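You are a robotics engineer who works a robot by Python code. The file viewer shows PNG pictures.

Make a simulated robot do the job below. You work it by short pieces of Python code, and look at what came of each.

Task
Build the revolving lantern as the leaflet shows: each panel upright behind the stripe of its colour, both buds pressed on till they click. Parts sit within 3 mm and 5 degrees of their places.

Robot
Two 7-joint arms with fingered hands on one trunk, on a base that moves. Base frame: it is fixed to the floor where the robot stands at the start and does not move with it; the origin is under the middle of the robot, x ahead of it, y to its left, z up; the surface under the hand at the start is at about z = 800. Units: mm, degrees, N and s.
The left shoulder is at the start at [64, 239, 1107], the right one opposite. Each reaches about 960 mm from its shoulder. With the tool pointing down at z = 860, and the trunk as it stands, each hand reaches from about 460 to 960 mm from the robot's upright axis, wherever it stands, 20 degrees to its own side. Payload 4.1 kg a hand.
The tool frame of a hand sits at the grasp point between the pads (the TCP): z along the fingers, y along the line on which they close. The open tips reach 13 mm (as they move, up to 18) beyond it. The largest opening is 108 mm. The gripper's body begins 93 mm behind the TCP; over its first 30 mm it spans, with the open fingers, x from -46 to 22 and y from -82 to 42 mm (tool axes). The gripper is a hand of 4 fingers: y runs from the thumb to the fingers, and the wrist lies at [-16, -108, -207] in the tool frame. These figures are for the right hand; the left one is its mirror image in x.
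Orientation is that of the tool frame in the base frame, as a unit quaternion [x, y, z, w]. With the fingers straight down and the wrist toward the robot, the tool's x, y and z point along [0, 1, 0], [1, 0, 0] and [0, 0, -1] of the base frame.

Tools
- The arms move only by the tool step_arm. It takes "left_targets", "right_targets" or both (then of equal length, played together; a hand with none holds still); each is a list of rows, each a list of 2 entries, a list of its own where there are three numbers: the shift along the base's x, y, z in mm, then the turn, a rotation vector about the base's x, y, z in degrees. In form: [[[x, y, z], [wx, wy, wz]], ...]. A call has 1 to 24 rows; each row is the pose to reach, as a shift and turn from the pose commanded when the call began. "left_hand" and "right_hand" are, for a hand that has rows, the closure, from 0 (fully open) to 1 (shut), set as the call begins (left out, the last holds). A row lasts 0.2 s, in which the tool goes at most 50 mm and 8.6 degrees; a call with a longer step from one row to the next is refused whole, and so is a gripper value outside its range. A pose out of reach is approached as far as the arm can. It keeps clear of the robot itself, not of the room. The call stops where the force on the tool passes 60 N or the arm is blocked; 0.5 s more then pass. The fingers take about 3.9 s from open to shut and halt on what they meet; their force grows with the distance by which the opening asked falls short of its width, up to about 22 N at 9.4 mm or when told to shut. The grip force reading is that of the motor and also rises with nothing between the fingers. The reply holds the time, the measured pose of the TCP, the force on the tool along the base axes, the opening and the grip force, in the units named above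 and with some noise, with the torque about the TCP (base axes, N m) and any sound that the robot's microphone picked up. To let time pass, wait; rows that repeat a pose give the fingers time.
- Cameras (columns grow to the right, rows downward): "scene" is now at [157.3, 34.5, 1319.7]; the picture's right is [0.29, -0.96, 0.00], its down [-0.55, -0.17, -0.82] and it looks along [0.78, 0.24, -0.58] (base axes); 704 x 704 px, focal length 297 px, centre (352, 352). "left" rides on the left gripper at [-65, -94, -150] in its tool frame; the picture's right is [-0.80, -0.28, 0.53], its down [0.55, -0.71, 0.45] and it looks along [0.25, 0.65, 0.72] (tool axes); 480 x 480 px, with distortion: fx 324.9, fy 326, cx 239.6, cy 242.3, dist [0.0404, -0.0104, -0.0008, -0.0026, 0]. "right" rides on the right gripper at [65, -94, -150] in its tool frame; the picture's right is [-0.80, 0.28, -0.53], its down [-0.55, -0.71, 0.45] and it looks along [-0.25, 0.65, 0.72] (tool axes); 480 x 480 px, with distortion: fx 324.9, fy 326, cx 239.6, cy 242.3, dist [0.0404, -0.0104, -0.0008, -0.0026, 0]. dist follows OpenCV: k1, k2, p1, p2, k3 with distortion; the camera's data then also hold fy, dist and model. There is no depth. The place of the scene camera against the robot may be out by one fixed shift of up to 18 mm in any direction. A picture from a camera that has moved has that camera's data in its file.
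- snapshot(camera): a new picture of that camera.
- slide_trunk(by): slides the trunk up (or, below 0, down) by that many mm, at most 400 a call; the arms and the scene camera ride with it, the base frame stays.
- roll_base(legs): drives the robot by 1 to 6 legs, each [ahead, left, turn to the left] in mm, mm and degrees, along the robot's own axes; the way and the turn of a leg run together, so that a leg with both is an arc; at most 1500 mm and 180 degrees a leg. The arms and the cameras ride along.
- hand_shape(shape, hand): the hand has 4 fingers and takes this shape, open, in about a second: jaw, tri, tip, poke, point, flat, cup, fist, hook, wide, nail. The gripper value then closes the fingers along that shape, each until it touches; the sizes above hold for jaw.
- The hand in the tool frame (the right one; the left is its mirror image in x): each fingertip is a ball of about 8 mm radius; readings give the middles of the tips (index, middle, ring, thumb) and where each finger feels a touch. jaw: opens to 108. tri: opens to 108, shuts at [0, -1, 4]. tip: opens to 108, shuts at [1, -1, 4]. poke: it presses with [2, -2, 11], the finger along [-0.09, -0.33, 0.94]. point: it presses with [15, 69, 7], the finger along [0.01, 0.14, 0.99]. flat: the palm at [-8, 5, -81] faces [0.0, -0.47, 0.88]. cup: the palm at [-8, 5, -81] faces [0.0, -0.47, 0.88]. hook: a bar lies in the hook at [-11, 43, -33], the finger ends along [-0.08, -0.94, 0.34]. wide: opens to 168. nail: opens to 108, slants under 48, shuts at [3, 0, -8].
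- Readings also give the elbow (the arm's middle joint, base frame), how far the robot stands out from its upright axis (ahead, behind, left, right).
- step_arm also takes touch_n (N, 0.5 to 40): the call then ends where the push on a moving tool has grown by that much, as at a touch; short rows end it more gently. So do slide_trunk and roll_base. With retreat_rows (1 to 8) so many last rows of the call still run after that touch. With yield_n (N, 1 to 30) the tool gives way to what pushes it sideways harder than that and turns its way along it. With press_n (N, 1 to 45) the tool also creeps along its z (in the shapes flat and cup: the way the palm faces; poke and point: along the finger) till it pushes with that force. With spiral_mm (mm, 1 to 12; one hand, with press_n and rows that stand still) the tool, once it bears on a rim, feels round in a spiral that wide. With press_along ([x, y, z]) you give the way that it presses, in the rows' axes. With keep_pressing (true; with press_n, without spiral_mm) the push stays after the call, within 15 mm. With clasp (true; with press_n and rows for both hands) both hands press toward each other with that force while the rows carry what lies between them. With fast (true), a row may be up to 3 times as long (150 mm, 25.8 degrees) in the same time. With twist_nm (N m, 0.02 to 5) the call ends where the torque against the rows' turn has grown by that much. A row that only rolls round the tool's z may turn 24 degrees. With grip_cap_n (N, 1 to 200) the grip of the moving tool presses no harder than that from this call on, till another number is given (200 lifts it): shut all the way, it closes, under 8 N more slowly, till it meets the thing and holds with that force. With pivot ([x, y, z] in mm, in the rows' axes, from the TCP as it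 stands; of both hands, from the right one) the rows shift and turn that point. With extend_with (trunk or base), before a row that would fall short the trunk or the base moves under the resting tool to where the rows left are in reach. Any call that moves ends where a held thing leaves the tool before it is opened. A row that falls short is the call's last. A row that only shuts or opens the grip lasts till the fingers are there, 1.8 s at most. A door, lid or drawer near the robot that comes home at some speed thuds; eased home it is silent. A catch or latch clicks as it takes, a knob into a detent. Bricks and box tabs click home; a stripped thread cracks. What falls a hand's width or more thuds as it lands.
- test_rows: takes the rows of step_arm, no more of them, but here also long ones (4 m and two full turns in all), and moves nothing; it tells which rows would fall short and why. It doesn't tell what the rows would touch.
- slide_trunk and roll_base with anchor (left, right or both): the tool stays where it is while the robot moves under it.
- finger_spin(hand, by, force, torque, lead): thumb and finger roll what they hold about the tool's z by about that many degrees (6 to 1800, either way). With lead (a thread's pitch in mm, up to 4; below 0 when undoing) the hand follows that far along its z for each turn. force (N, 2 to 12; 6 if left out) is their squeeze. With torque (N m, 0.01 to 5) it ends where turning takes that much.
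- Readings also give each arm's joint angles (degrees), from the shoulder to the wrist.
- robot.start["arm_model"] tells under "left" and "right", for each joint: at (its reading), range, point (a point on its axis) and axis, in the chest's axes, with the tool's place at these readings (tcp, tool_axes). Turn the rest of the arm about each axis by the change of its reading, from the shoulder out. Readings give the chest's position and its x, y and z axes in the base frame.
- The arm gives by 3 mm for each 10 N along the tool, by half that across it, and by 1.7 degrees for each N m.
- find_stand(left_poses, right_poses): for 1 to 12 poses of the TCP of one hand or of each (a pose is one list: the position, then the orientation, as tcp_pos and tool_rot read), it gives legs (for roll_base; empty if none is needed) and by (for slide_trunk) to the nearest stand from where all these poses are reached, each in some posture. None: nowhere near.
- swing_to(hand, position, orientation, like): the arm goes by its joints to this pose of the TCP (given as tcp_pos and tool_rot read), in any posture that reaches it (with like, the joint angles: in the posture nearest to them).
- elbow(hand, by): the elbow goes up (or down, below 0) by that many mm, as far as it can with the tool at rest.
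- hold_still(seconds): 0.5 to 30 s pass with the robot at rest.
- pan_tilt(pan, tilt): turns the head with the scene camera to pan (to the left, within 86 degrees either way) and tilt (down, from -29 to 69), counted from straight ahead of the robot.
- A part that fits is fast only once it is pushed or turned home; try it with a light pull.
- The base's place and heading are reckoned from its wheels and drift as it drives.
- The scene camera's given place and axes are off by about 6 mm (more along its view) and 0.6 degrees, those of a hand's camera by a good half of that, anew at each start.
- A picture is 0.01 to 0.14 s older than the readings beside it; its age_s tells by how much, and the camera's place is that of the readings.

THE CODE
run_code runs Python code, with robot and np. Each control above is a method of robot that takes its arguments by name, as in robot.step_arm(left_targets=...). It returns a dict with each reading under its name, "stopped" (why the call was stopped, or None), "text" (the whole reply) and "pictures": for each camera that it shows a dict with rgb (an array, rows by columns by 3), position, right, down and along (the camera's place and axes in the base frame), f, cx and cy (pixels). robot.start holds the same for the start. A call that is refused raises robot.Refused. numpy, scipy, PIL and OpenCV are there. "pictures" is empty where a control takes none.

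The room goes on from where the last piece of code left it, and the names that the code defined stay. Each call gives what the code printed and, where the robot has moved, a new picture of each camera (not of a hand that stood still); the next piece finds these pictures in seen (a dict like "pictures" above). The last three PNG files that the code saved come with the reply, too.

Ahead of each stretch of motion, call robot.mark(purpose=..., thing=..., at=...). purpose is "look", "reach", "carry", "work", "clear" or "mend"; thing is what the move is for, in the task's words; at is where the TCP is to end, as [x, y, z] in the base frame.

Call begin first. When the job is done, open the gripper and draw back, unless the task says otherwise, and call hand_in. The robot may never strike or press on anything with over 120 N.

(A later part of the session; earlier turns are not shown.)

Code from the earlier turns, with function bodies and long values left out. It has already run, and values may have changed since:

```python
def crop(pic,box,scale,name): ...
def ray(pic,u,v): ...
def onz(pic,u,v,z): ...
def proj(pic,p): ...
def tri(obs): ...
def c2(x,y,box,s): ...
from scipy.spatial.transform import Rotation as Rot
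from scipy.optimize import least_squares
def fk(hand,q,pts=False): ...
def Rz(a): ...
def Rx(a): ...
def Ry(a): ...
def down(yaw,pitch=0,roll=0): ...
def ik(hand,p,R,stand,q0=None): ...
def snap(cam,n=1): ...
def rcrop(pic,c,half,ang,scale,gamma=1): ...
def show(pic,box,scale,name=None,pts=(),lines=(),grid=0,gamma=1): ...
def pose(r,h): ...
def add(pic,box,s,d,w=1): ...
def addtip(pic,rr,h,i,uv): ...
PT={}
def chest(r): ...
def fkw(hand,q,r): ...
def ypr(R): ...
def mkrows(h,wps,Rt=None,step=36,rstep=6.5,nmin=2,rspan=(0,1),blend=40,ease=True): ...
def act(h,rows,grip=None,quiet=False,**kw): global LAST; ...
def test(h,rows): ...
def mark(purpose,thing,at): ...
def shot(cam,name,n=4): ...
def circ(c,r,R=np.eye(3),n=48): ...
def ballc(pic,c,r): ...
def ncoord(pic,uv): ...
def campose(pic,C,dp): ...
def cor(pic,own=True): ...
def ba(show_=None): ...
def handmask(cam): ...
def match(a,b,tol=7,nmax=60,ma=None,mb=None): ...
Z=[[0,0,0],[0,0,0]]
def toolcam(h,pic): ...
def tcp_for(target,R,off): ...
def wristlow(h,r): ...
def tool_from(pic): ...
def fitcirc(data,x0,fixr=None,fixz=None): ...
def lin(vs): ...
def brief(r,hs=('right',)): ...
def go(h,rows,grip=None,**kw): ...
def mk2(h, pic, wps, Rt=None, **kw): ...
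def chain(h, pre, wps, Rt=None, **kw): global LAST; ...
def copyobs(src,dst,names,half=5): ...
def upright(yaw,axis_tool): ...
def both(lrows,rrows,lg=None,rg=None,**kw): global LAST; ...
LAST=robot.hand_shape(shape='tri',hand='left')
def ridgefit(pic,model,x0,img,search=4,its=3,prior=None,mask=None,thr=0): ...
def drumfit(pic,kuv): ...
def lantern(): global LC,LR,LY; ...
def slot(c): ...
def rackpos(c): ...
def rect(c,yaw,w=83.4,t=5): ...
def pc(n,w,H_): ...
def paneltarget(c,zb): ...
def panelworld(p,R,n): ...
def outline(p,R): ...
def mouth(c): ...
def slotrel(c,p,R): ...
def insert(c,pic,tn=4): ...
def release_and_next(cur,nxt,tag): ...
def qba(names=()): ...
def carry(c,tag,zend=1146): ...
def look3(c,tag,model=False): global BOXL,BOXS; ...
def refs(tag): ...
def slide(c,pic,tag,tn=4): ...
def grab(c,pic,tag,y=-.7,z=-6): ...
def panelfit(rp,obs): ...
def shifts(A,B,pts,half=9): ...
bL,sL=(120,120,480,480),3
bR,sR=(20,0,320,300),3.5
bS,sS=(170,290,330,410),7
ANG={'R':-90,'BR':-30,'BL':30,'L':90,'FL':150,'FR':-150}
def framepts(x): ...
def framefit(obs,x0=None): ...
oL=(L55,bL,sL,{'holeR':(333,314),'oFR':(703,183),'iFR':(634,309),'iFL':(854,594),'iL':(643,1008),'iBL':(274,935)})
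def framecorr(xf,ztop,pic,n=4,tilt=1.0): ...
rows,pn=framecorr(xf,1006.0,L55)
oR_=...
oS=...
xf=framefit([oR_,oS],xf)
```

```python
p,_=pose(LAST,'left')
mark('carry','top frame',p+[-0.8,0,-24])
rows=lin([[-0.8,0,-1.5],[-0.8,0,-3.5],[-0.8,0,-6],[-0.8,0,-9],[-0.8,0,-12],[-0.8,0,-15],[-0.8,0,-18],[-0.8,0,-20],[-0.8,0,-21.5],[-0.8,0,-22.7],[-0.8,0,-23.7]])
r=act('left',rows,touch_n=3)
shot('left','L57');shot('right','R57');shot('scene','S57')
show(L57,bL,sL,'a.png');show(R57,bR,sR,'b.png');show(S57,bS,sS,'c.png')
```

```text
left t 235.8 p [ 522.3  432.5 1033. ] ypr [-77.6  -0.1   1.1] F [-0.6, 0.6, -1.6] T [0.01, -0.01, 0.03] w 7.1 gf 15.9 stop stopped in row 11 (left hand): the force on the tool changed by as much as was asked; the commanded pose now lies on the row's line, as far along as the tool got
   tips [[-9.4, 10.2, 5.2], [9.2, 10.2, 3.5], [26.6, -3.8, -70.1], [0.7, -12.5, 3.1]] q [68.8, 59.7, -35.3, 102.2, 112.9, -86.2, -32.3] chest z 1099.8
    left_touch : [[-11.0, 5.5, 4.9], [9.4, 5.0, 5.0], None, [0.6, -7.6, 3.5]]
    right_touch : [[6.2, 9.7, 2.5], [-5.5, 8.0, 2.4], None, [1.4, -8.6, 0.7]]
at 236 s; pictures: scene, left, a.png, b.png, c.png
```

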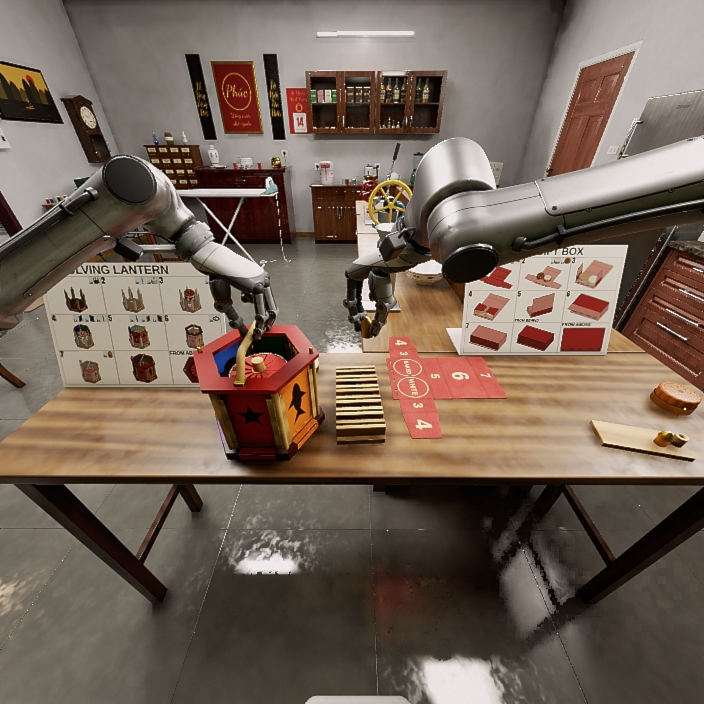

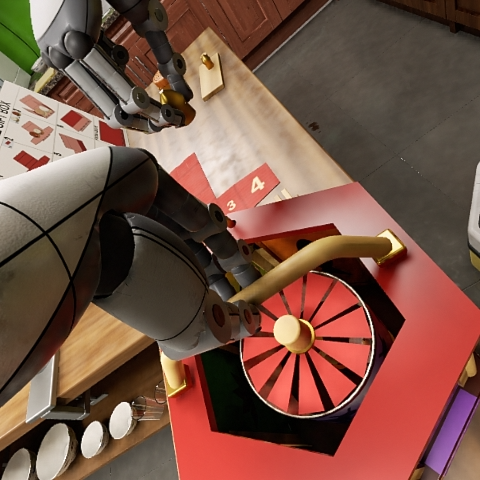

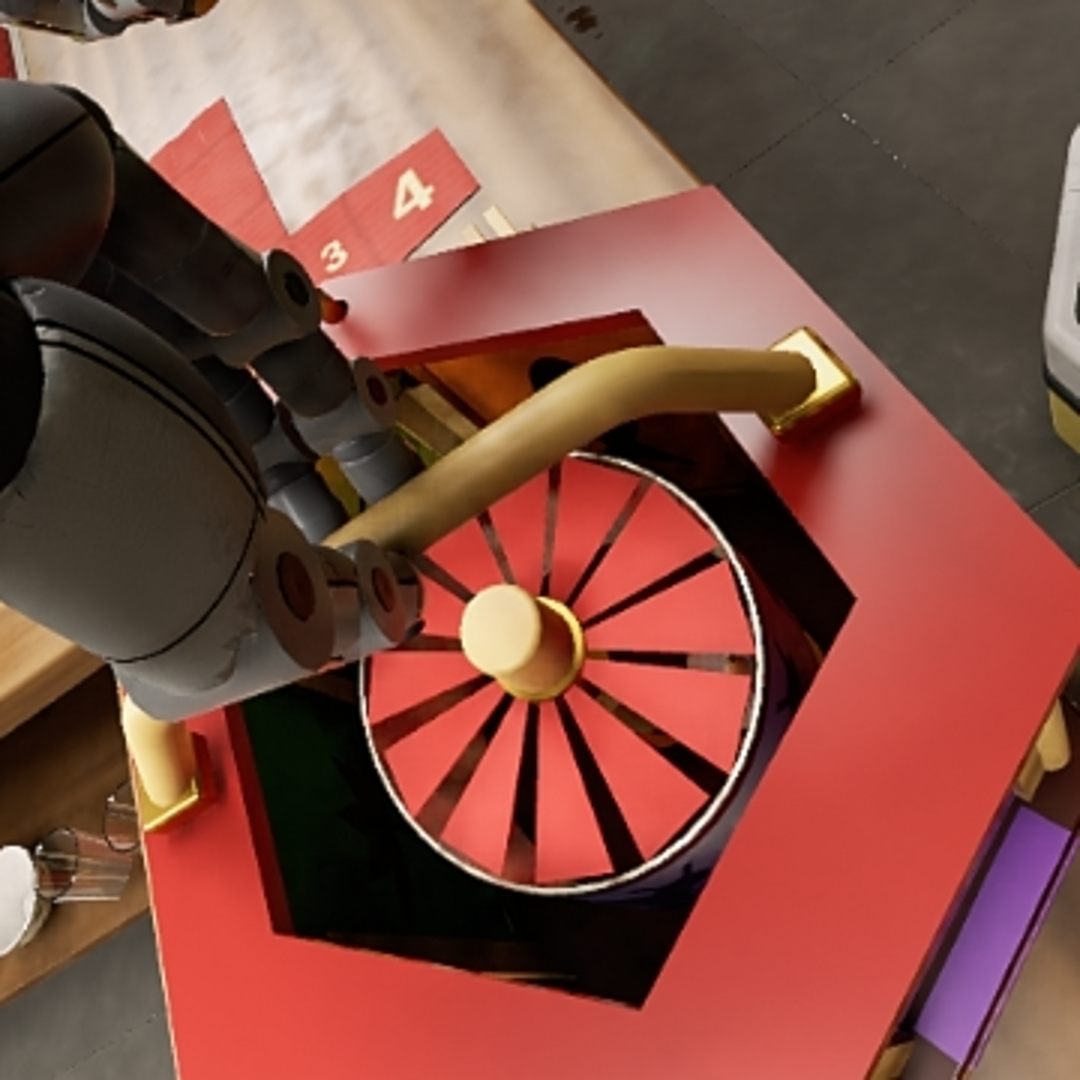

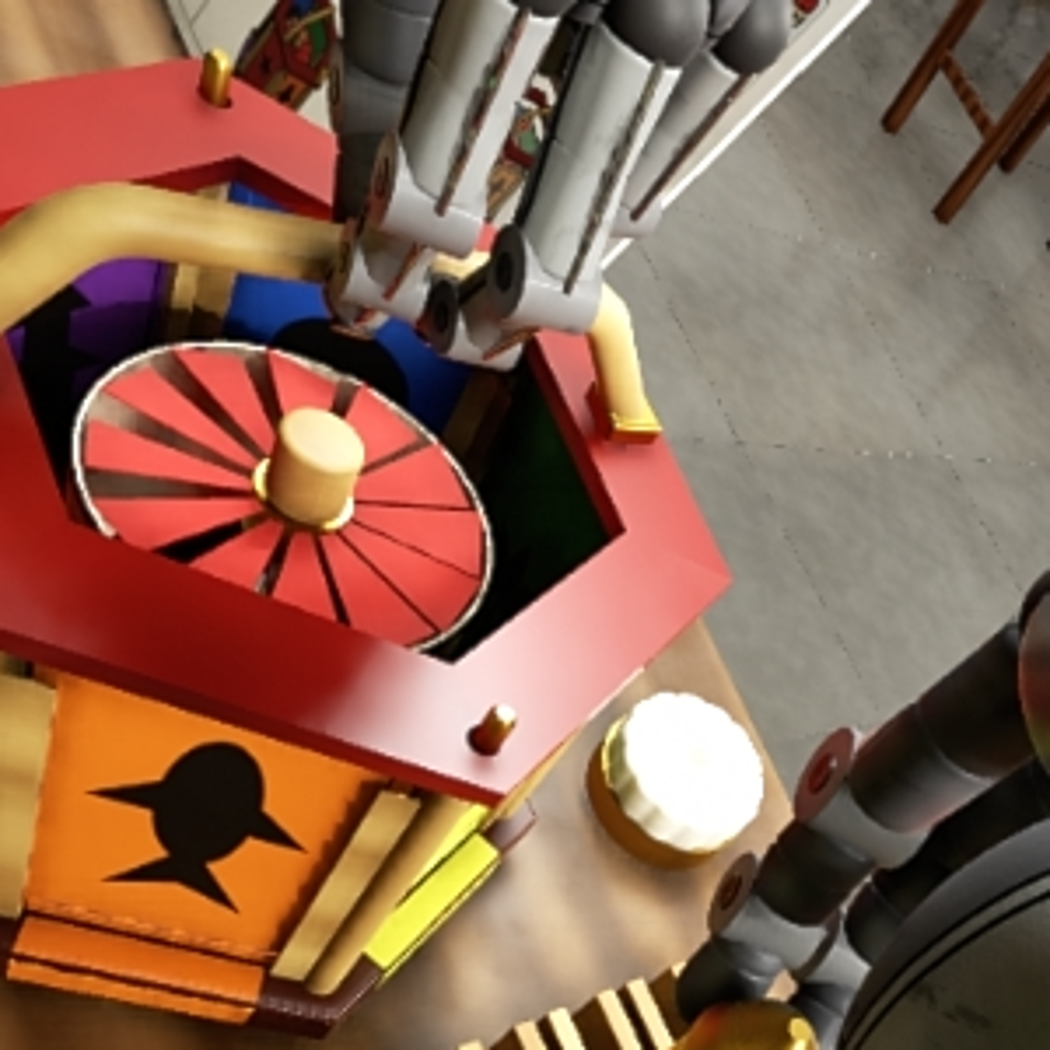

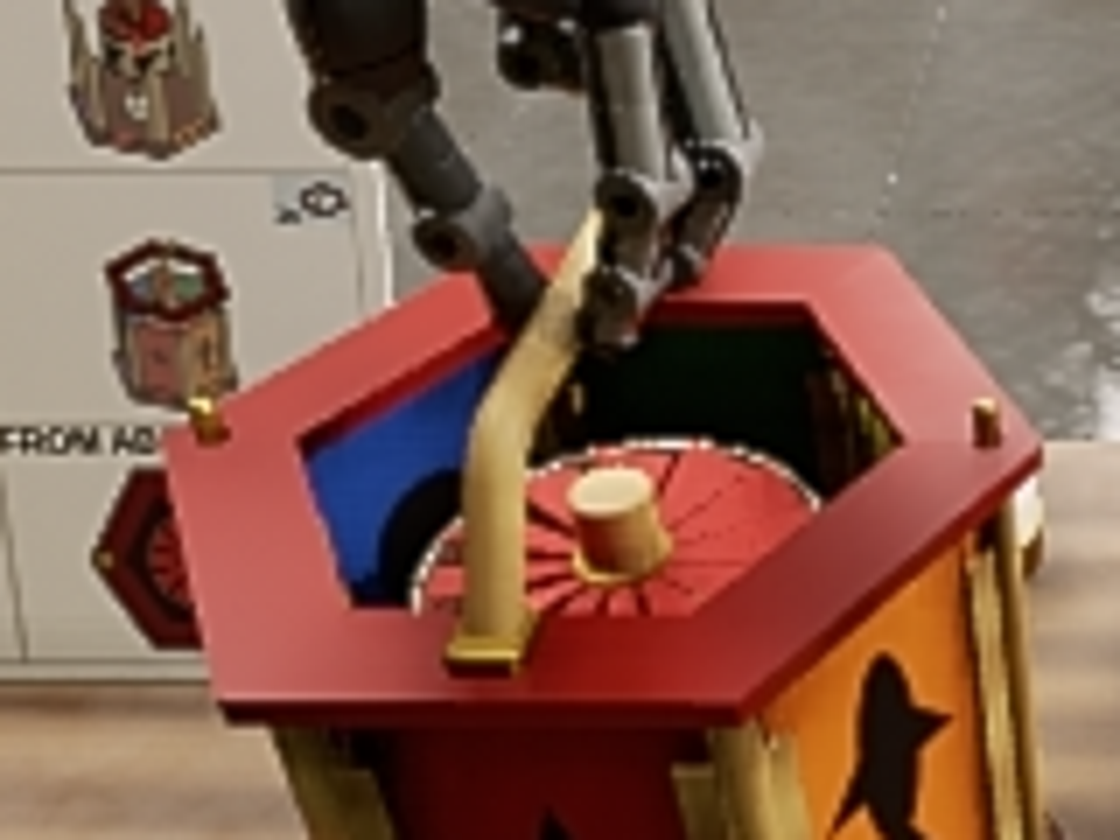

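```python
add(R55,bR,sR,{'pinL':(217,58),'pinR':(503,714)})
add(S55,bS,sS,{'pinL':(200,405)})
oR_=(R55,bR,sR,{'oR':(505,793),'oBR':(733,578),'iR':(452,663),'iBR':(626,531),'iL':(238,156),'iFR':(72,520)})
oS=(S55,bS,sS,{'oL':(160,435),'oR':(1044,440),'oBR':(881,247),'oFR':(741,706),'oFL':(221,701),'iL':(295,438),'iR':(904,440),'iBR':(806,304),'iFL':(351,608)})
xf=framefit([oR_,oS],xf)
show(L55,(160,85,230,155),14,'a.png');show(R57,(170,240,330,400),6,'b.png');show(S57,(335,290,405,350),14,'c.png')
```

```text
fit [524.1 434.2 985.8  13.8   0.1  -0.3 117.9  81.4 103.5] rms 0.27 max 0.65
holeL-pinL [  0.3  -0.2 -10.8] holeR-pinR [ -0.7  -0.7 -11. ]
at 236 s; pictures: a.png, b.png, c.png
```

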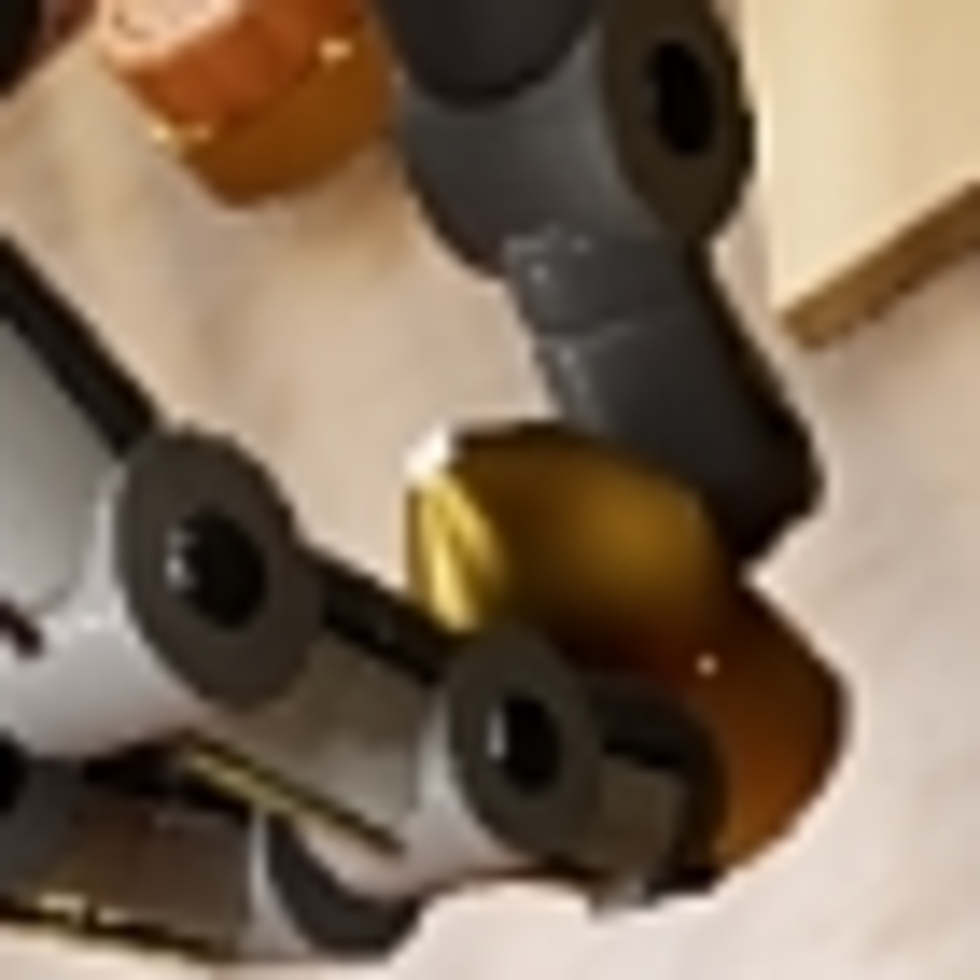

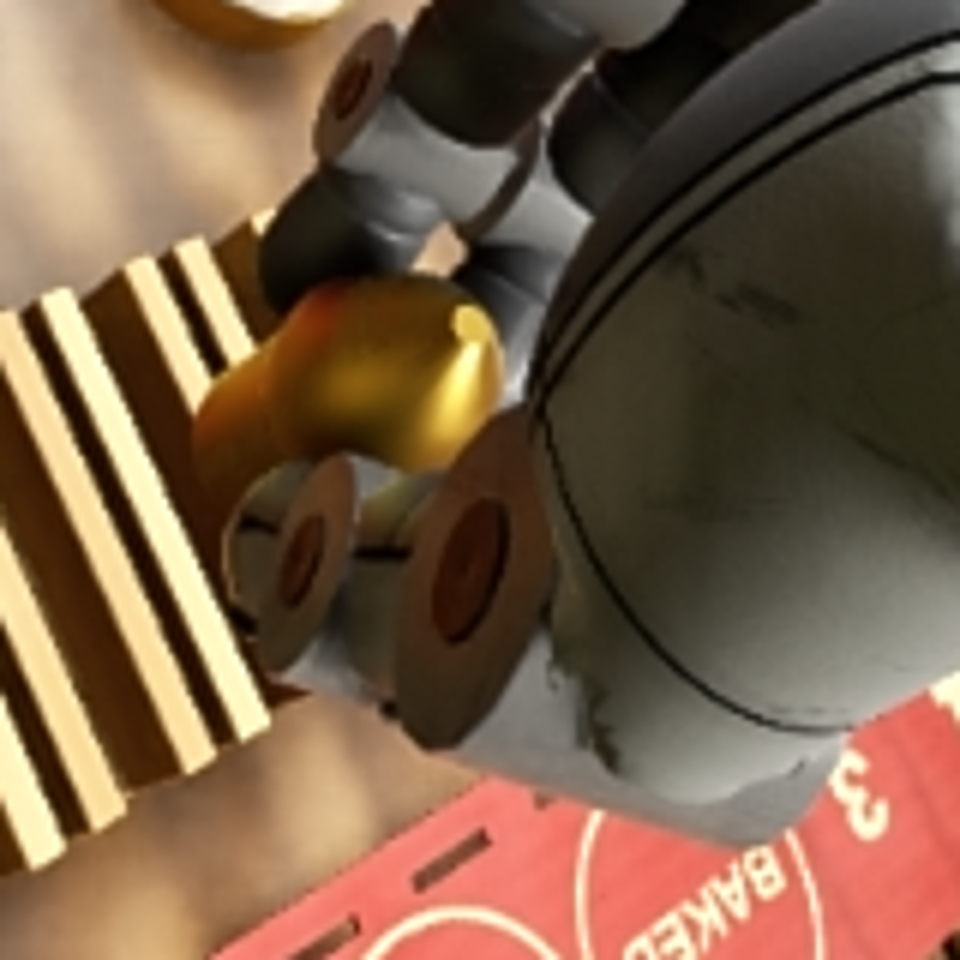

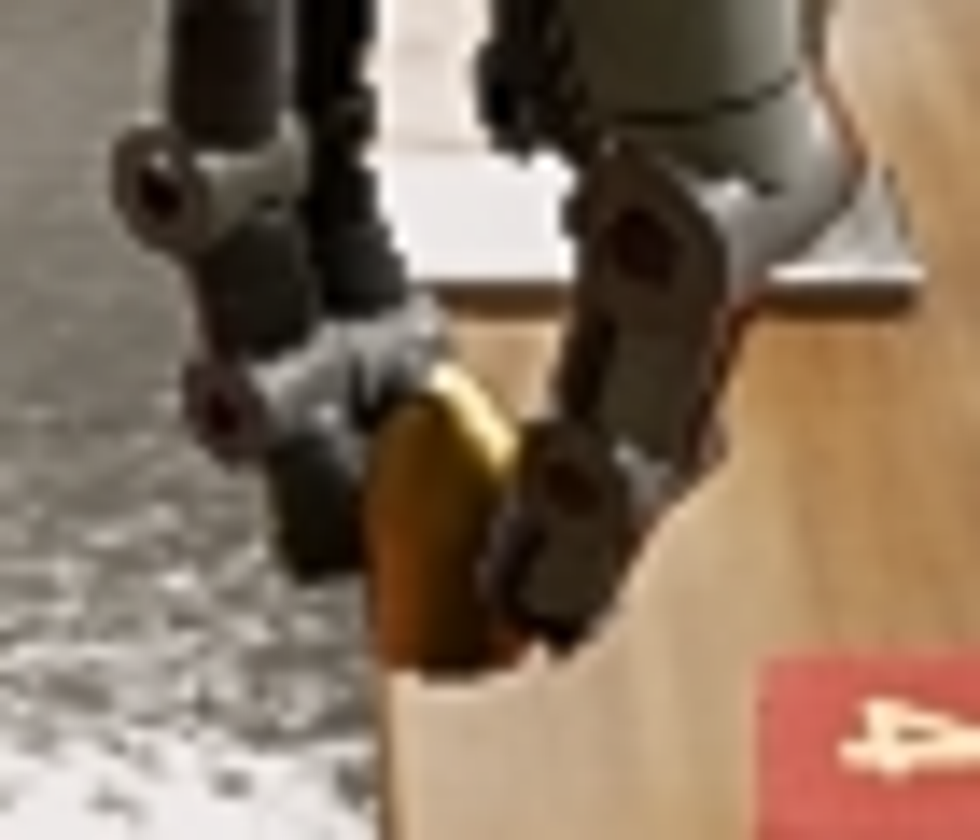

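```python
P=framepts(xf)
def ring(P,pre,dz): 
    ks=['R','BR','BL','L','FL','FR','R']; return np.array([P[pre+k]+[0,0,dz] for k in ks])
pts=[P[k]+[0,0,dz] for k in ['oR','oFR','oFL','iL','iBR'] for dz in (0,-6,-8)]
mid=0.5*(P['oR']+P['oFR']); pts+=[mid+[0,0,dz] for dz in (0,-6,-8)]
a=dict(cor(R55)); a['rgb']=R57['rgb']
for k in R57:
    if k not in ('position','right','down','along') and isinstance(R57[k],np.ndarray) and R57[k].ndim==3: a[k]=R57[k]
show(a,(60,160,200,250),8,'a.png',pts=pts)
b=dict(cor(S55))
for k in S57:
    if isinstance(S57[k],np.ndarray) and S57[k].ndim==3: b[k]=S57[k]
show(b,(190,340,330,410),8,'b.png',pts=pts)
r=robot.hold_still(seconds=0.5) if False else None
```

```text
at 236 s; pictures: a.png, b.png
```

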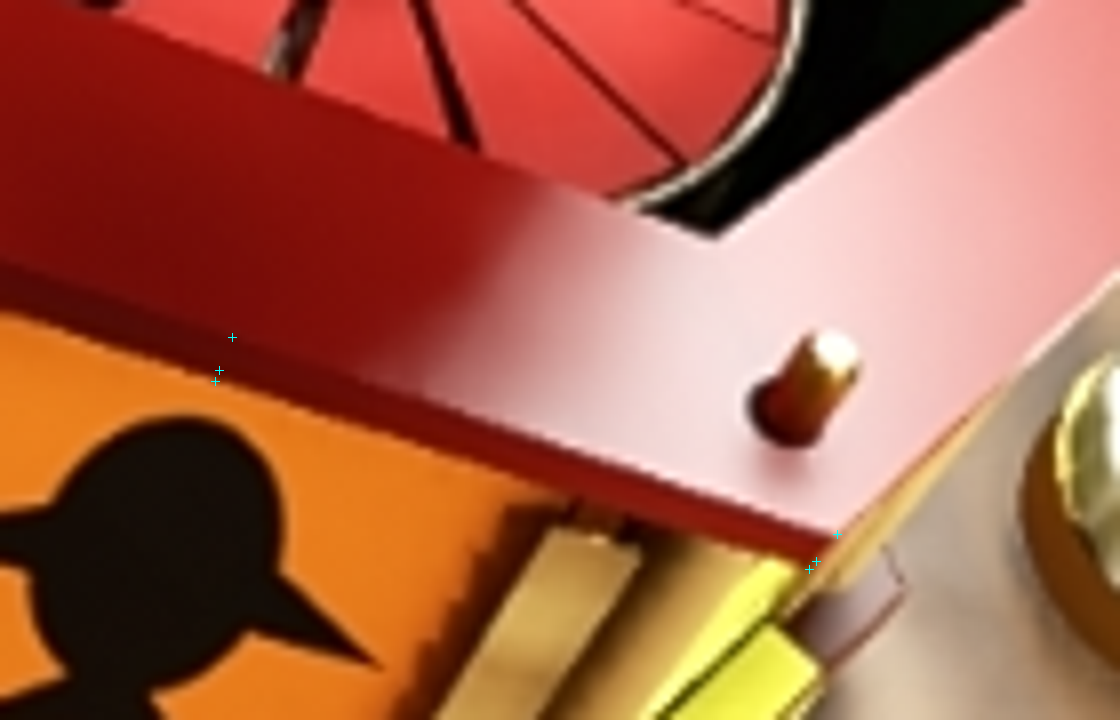

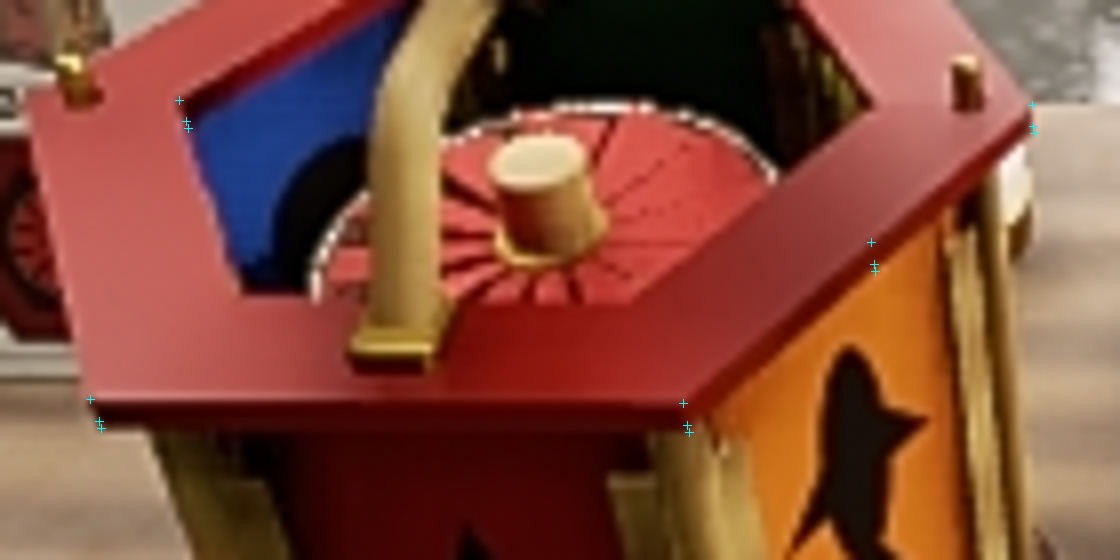

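```python
HS=np.array([0,2.5,6,11,17,22,25,33.]); RS0=np.array([2,5,8,10.4,11.3,10.4,10,10.])
def raydist(o,d,top,ax,RS,HS=HS):
    # signed distance between a ray and the solid of revolution
    t0=(top+ax*16-o)@d; ts=t0+np.linspace(-25,25,201); Pp=o+ts[:,None]*d-top
    h=Pp@ax; rr=np.linalg.norm(Pp-h[:,None]*ax,axis=1)
    poly=np.vstack([[HS[0],-1e3],np.c_[HS,RS],[HS[-1],-1e3]]); Q=np.c_[h,rr]; dm=np.full(len(Q),1e9)
    for a,b in zip(poly[:-1],poly[1:]):
        u=np.clip(((Q-a)@(b-a))/((b-a)@(b-a)),0,1); dm=np.minimum(dm,np.linalg.norm(Q-a-u[:,None]*(b-a),axis=1))
    ins=(h>HS[0])&(h<HS[-1])&(rr<np.interp(h,HS,RS))
    return np.min(np.where(ins,-dm,dm))
def budfit(obs,top0,wprof=1.5,RS0=RS0,H0=33):
    D=[]
    for pic,b,s,top,sil in obs:
        c=cor(pic); D.append((c,None if top is None else np.array(c2(*top,b,s)),[ray(c,*c2(*q,b,s)) for q in sil]))
    def un(x):
        ax=np.array([x[3],x[4],-1]); ax/=np.linalg.norm(ax); H=HS.copy(); H[-1]=H0+x[13]
        return x[:3],ax,RS0+x[5:13],H
    def res(x):
        top,ax,RS,H=un(x); r=[]
        for c,t,rs in D:
            k=c['f']/np.linalg.norm(top-np.array(c['position']))
            if t is not None: r+=list(proj(c,top)-t)
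            for q in rs:
                o,d=(q if isinstance(q,tuple) else (np.array(c['position']),q))
                r.append(k*raydist(o,d,top,ax,RS,H))
        return np.r_[r,wprof*x[5:14]]
    o=least_squares(res,np.r_[top0,np.zeros(11)],diff_step=None,x_scale=np.r_[1,1,1,.03,.03,np.ones(9)])
    top,ax,RS,H=un(o.x); print('top',top.round(1),'base',(top+ax*H[-1]).round(1),'tilt xy deg',np.degrees(ax[:2]).round(1),'R',RS.round(1),'H',H[-1].round(1),'res',np.round(o.fun[:-9],1))
    return top,ax,RS,H
ob=[(L55,(160,85),14,(428,450),[(480,425),(520,423),(580,440),(750,575),(800,635),(843,695),(845,740),(810,795),(770,838),(725,870),(410,500),(412,570)]),
    (R55,(170,240),6,(468,323),[(503,370),(493,410),(440,280),(380,275),(320,288),(280,325),(250,355),(215,385),(195,425),(195,470),(215,530)]),
    (S55,(335,290),14,(447,375),[(400,405),(372,460),(366,520),(372,600),(380,660),(440,682),(520,655),(490,405),(518,445)])]
pr,Rr=tool_from(R55); print(pr,ypr(Rr))
top,ax,RSb,Hb=budfit(ob,pr+[0,0,16],wprof=0.5)
print('tool: top',(Rr.T@(top-pr)).round(1),'base',(Rr.T@(top+ax*Hb[-1]-pr)).round(1),'axis',np.degrees(Rr.T@ax)[:2].round(1))
```

```text
[ 553.9  229.8 1054.6] [54.8  0.4 -0.1]
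top [ 554.3  231.7 1071.8] base [ 553.6  228.7 1037.4] tilt xy deg [-1.2 -5. ] R [ 2.   4.6  7.5  9.7 11.6 10.2 10.1 10.9] H 34.5 res [ 0.6  0.4 -0.1 -0.1 -0.4 -0.1 -0.9 -0.6 -0.2 -0.4 -0.4 -0.2  0.  -0.
  0.4 -0.1  0.2 -0.   0.   0.2  0.3 -0.   0.5 -0.3 -0.2 -0.1  1.3 -0.2
  0.4  0.1 -0.1 -0.7 -0.  -0.   0.  -0.5 -0.3 -0.4]
tool: top [  0.7   1.7 -17.2] base [-0.4 -1.  17.2] axis [-1.7 -4.3]
at 236 s; pictures: none, as the robot has not moved
```

```python
BAX=Rr.T@ax; BBASE=Rr.T@(top+ax*Hb[-1]-pr)
p,_=pose(LAST,'left')
mark('clear','top frame',[440,715,1045])
r=act('left',lin([[0,0.3,-0.8]]*5),grip=0.66)
Rt=upright(55,BAX); print(ypr(Rt),Rt@BAX)
tp=tcp_for(PT['pinR']+[0,0,14],Rt,BBASE); print(tp)
p,_=pose(LAST,'left')
lrows=mkrows('left',[p+[0,0,48],[490,560,1085],[440,715,1045]],down(-68),rspan=(0.25,1),blend=22)
rrows=mkrows('right',[tp+[0,-20,14],tp],Rt,step=20,blend=20)
print(len(lrows),len(rrows)); print(np.round([x[0] for x in lrows]))
show(shot('left','L58') or L58,(150,180,330,360),5,'a.png')
```

```text
left t 238.5 p [ 523.1  434.3 1033.1] ypr [-77.6  -0.1   1.1] F [0.2, -0.5, -0.2] T [-0.01, -0.04, 0.01] w 36.5 gf 0.1 stop None
   tips [[-9.1, 26.0, 5.2], [8.3, 25.8, 4.2], [26.9, -7.6, -60.0], [1.7, -26.9, 3.0]] q [68.7, 59.7, -35.3, 102.1, 112.9, -86.2, -32.5] chest z 1099.9
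    left_mean force : [0.03, -0.09, 0.1]
    right_mean force : [-0.14, 0.2, -0.08]
    right_touch : [[6.6, 8.2, 3.2], [-5.8, 8.0, 3.0], None, [1.5, -9.2, 0.8]]
[54.9 -4.3  1.7] [ 0.  0. -1.]
[ 549.4  334.  1027.8]
11 8
[[  0.   0.  14.]
 [ -1.   5.  42.]
 [-10.  38.  49.]
 [-19.  72.  50.]
 [-28. 107.  51.]
 [-38. 141.  48.]
 [-49. 175.  39.]
 [-60. 208.  31.]
 [-70. 241.  22.]
 [-79. 267.  15.]
 [-83. 281.  12.]]
at 239 s; pictures: scene, left, a.png
```

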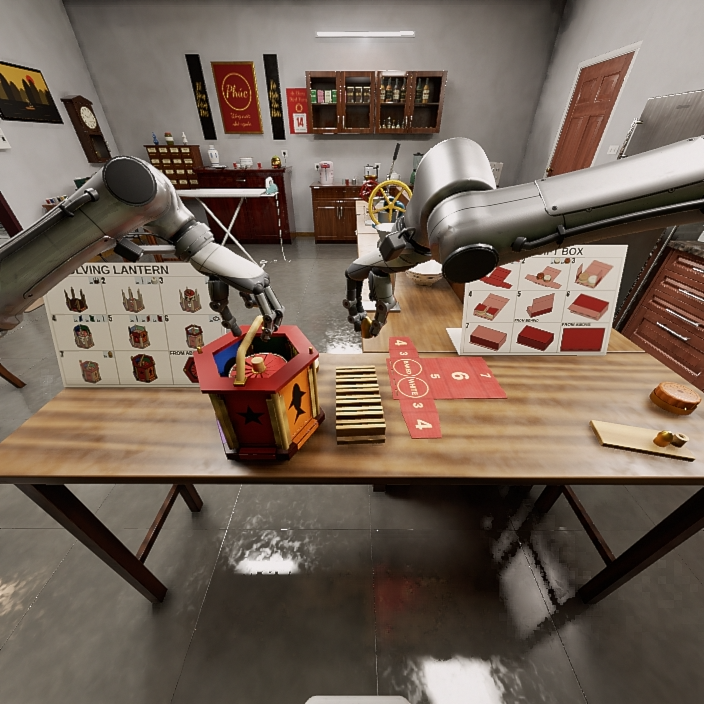

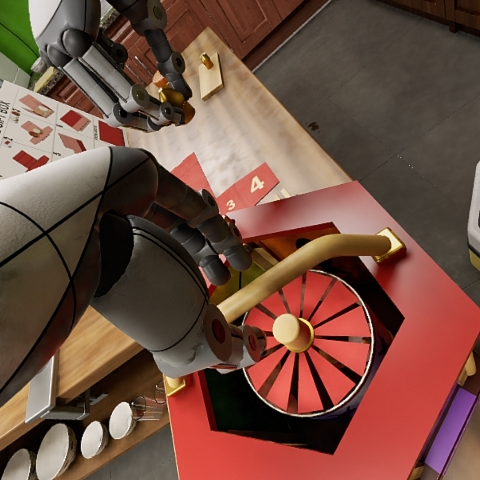

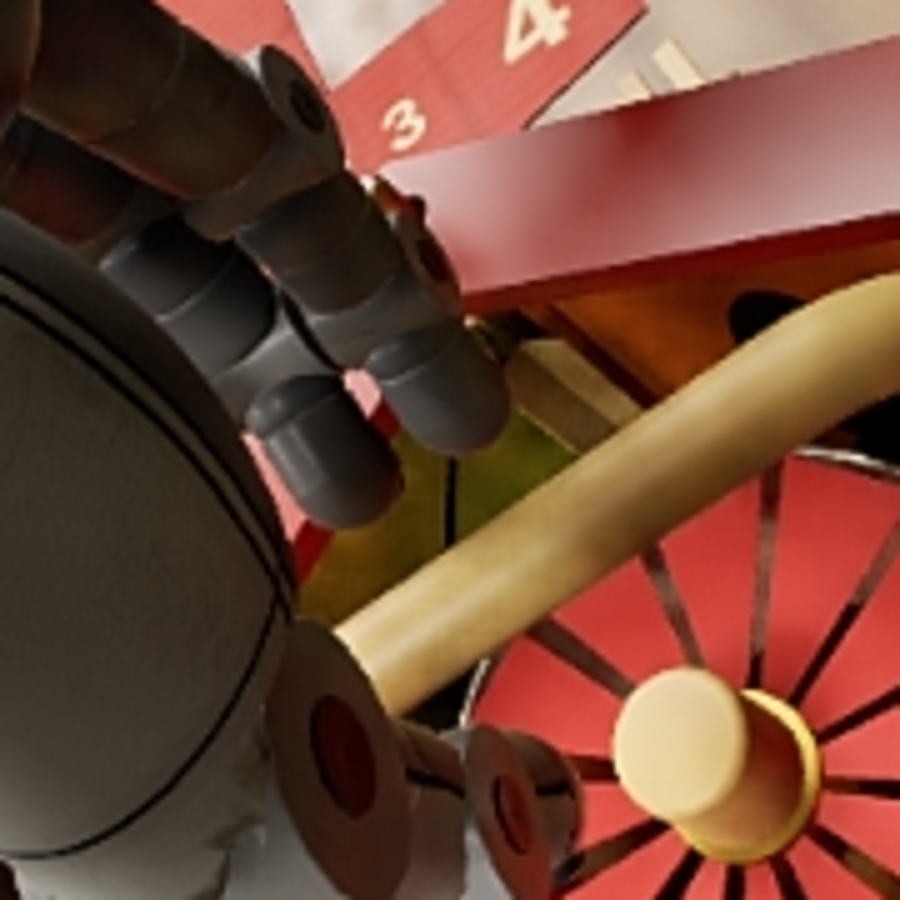

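```python
tp=tcp_for(PT['pinR']+[0,0,7],Rt,BBASE)
rrows=[Z]*3+mk2('right',R55,[tp+[0,-15,16],tp],Rt,step=20,blend=20)
mark('carry','bud',tp)
r=both(lrows,rrows)
shot('left','L59');shot('right','R59');shot('scene','S59')
show(L59,(120,120,440,440),3.5,'a.png');show(R59,(20,60,320,400),3.2,'b.png');show(S59,(180,300,360,420),6,'c.png')
```

```text
left t 242.0 p [ 439.8  713.8 1043.8] ypr [-68.3   0.2   0. ] F [0.2, -0.6, -0.3] T [0.03, -0.03, 0.02] w 36.5 gf 0.0 stop None
   tips [[-9.1, 26.0, 5.2], [8.3, 25.8, 4.2], [26.9, -7.6, -60.0], [1.7, -26.9, 3.0]] q [59.4, 77.7, -26.4, 78.0, 119.7, -101.8, -58.1] chest z 1100.3
right t 242.0 p [ 549.7  333.2 1022.1] ypr [54.9 -4.3  1.9] F [-0.5, 0.4, 1.4] T [-0.02, -0.01, 0.0] w 13.5 gf 16.0 stop None
   tips [[11.7, 13.6, 4.5], [-8.5, 11.9, 3.7], [-27.5, -4.0, -71.1], [0.1, -14.9, 2.8]] q [108.8, 44.3, -93.0, 114.5, 68.7, -45.9, 68.5] chest z 1100.3
    right_touch : [[8.0, 9.2, 3.0], [-5.4, 7.7, 3.1], None, [1.4, -8.8, 0.3]]
at 242 s; pictures: scene, right, left, a.png, b.png, c.png
```

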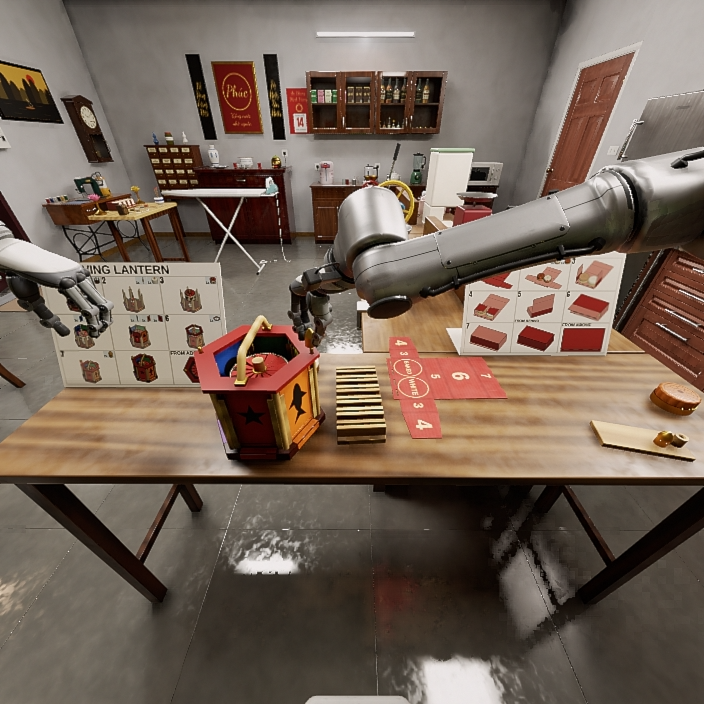

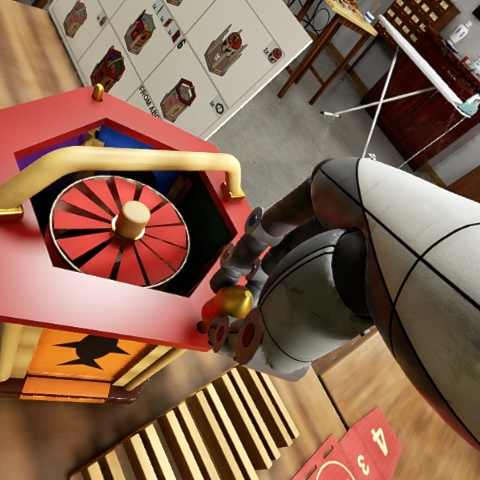

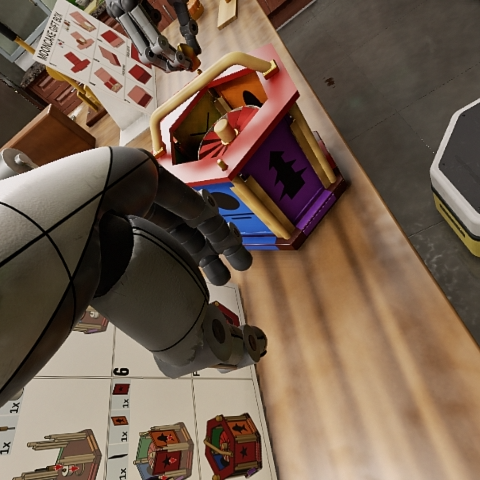

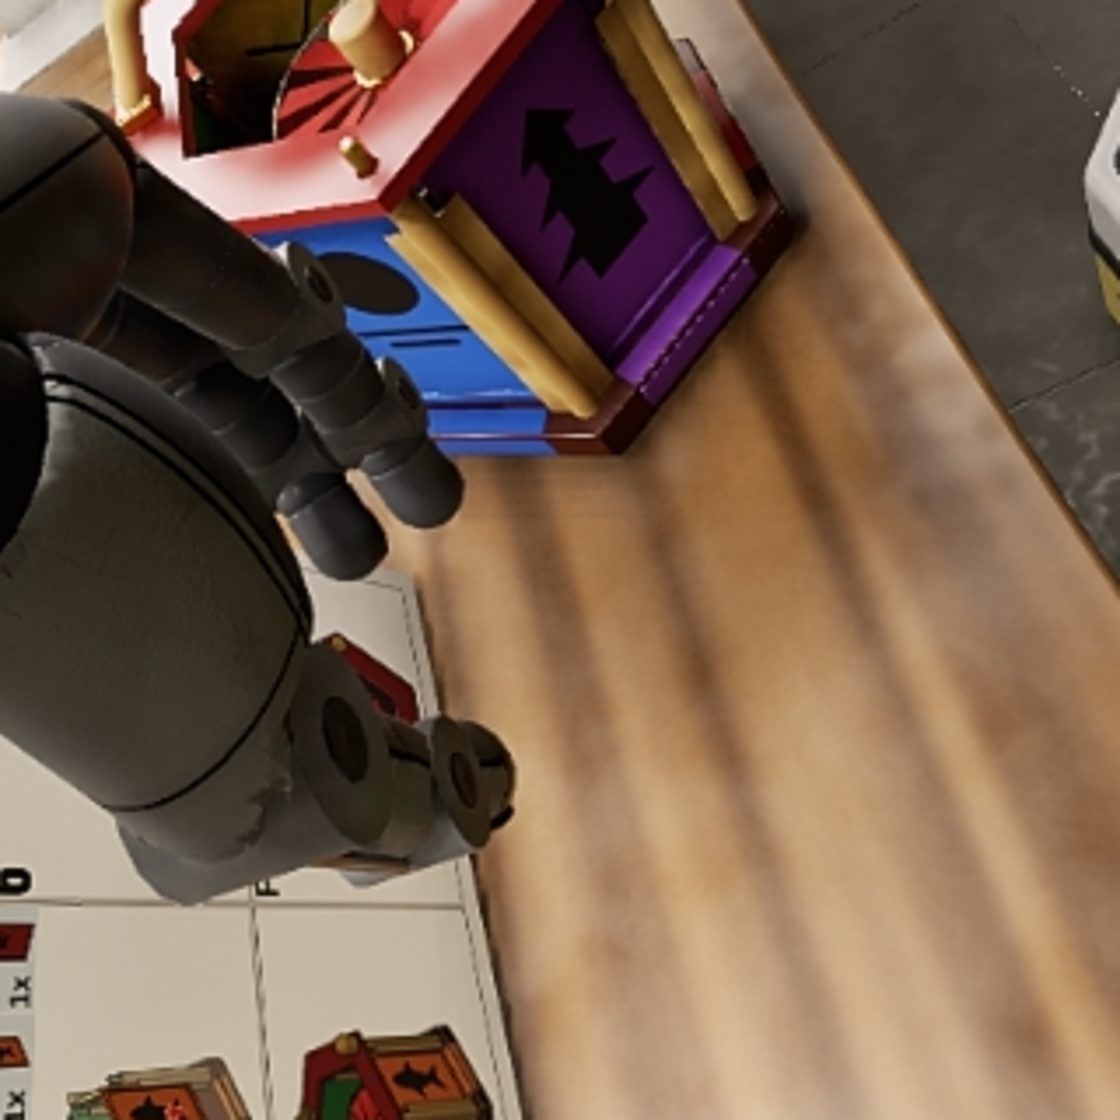

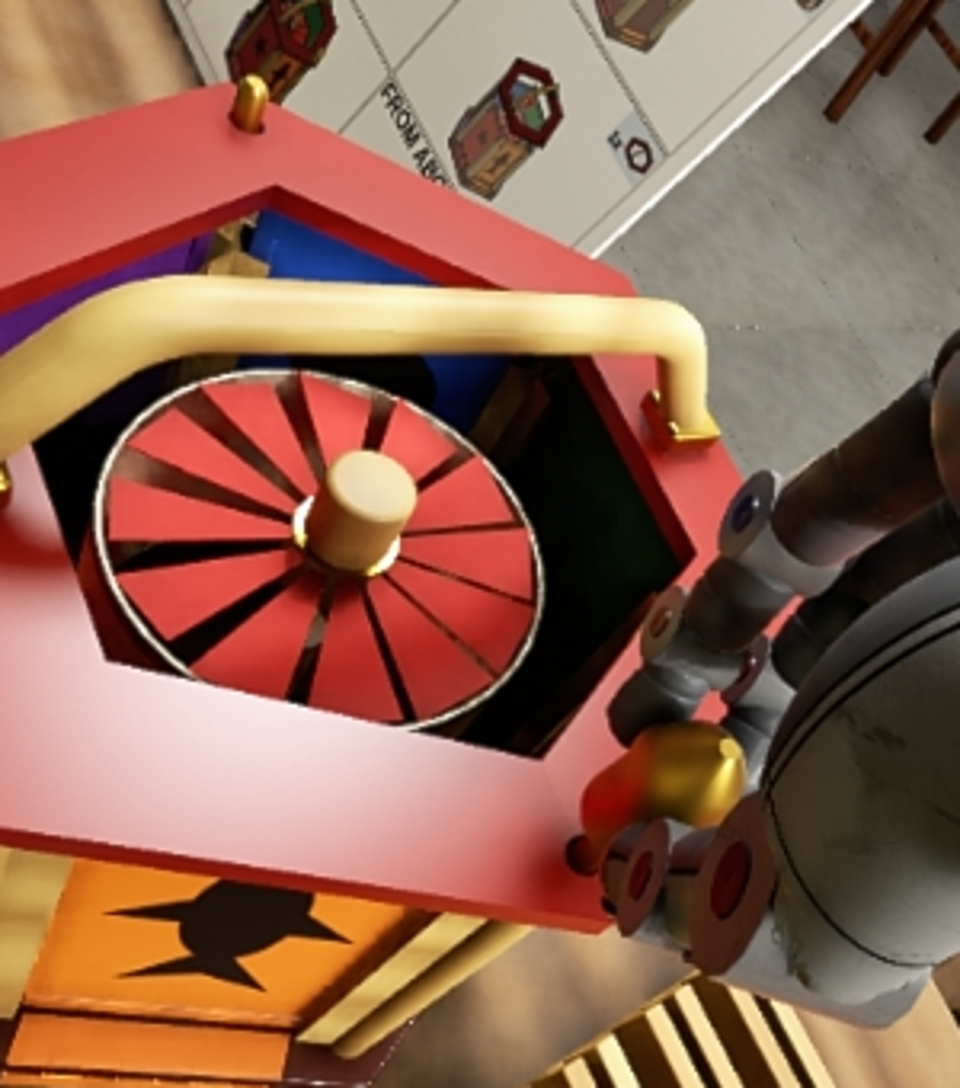

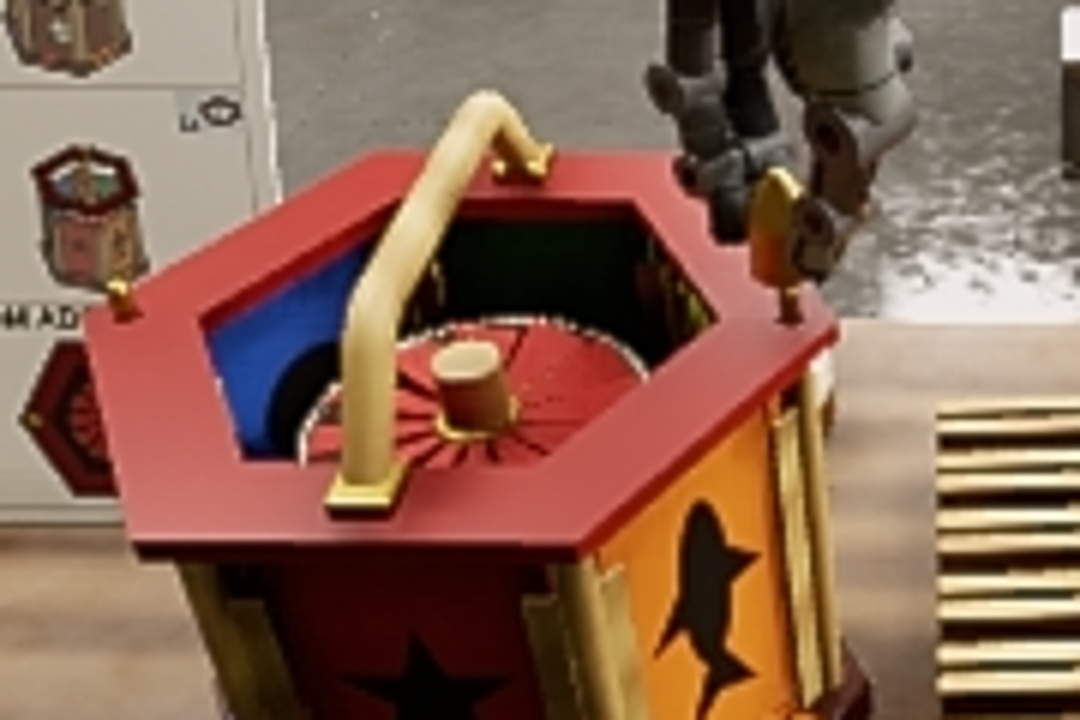

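```python
shot('scene','S59')
add(R59,(20,60),3.2,{'pinL':(255,84),'k23':(371,490),'tiL':(276,185),'tiBR':(696,555),'tiR':(541,759),'tiFR':(105,659)})
add(S59,(180,300),6,{'pinL':(118,286),'k23':(466,361),'tiL':(198,320),'tiBR':(633,201),'tiR':(718,320),'tiFL':(243,461),'toL':(80,318),'toR':(838,320),'toFR':(578,544),'toFL':(133,542)})
add(L59,(120,120),3.5,{'pinL':(347,144),'k23':(352,18),'toL':(377,201),'tiBL':(186,157),'tiBR':(172,33),'purB':(615,372)})
qba(['pinL','k23','tiL','tiBR','tiR','toL'])
pr,Rr=tool_from(R59); print(pr,ypr(Rr)); bb=pr+Rr@BBASE; print('bud base',bb,'- pin',bb-PT['pinR'],np.degrees(Rr@BAX))
def budlines(bb,ax,RS=RSb,H=Hb):
    R=Rot.align_vectors([-ax],[[0,0,1]])[0].as_matrix()
    return [circ(bb,10,R)]
pinax=lambda k:np.array([PT[k]+[0,0,z] for z in (-12,0,20,45)])
show(cor(L59),(160,30,220,90),16,'a.png',pts=list(pinax('pinR')),lines=budlines(bb,Rr@BAX))
show(cor(R59),(185,275,265,345),12,'b.png',pts=list(pinax('pinR')),lines=budlines(bb,Rr@BAX)+[circ(PT['pinR']-[0,0,11.6],4)],gamma=0.7)
show(cor(S59),(290,320,330,360),22,'c.png',pts=list(pinax('pinR')),lines=budlines(bb,Rr@BAX))
```

```text
S59 [-0.02, -0.09, 0.06, 0.0, -0.0, -0.02]
  L59 [0.25, 0.11, -0.27, 0.1, -0.04, 0.1]
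pinL [499.1 534.9 996.9] [0.5 0.4 0.2 0.4 0.6 0.1 0.5 0.2 0.3 0.4 0.3 0.2 0.2 0.2 0.1 0.8 0.4 0.2
 0.2 0.1 0.2 0.1 0.1 0.3 0.2 0.2 0.2 0.2 0.2 0.1 0.1 0.2 0.4 0.1 0.3 0.3
 0.1]
k23 [523.9 434.9 967.7] [0.4 0.2 0.2 0.  0.4 0.4 0.4 0.5 0.6]
tiL [505.  514.8 984.6] [0.3 0.6]
tiBR [603.4 411.9 984.3] [0.1 0.2 0. ]
tiR [544.7 355.8 984. ] [0.2 0.4]
toL [495.7 549.5 984.7] [0. 0.]
lantern [524.2 434.7   0. ] yaw 14.09 R 103.39
[ 549.4  332.9 1022.4] [55.  -4.4  1.8]
bud base [ 549.5  333.3 1005.1] - pin [ 0.  -1.1  8.5] [ -0.1   0.1 -57.3]
at 242 s; pictures: a.png, b.png, c.png
```

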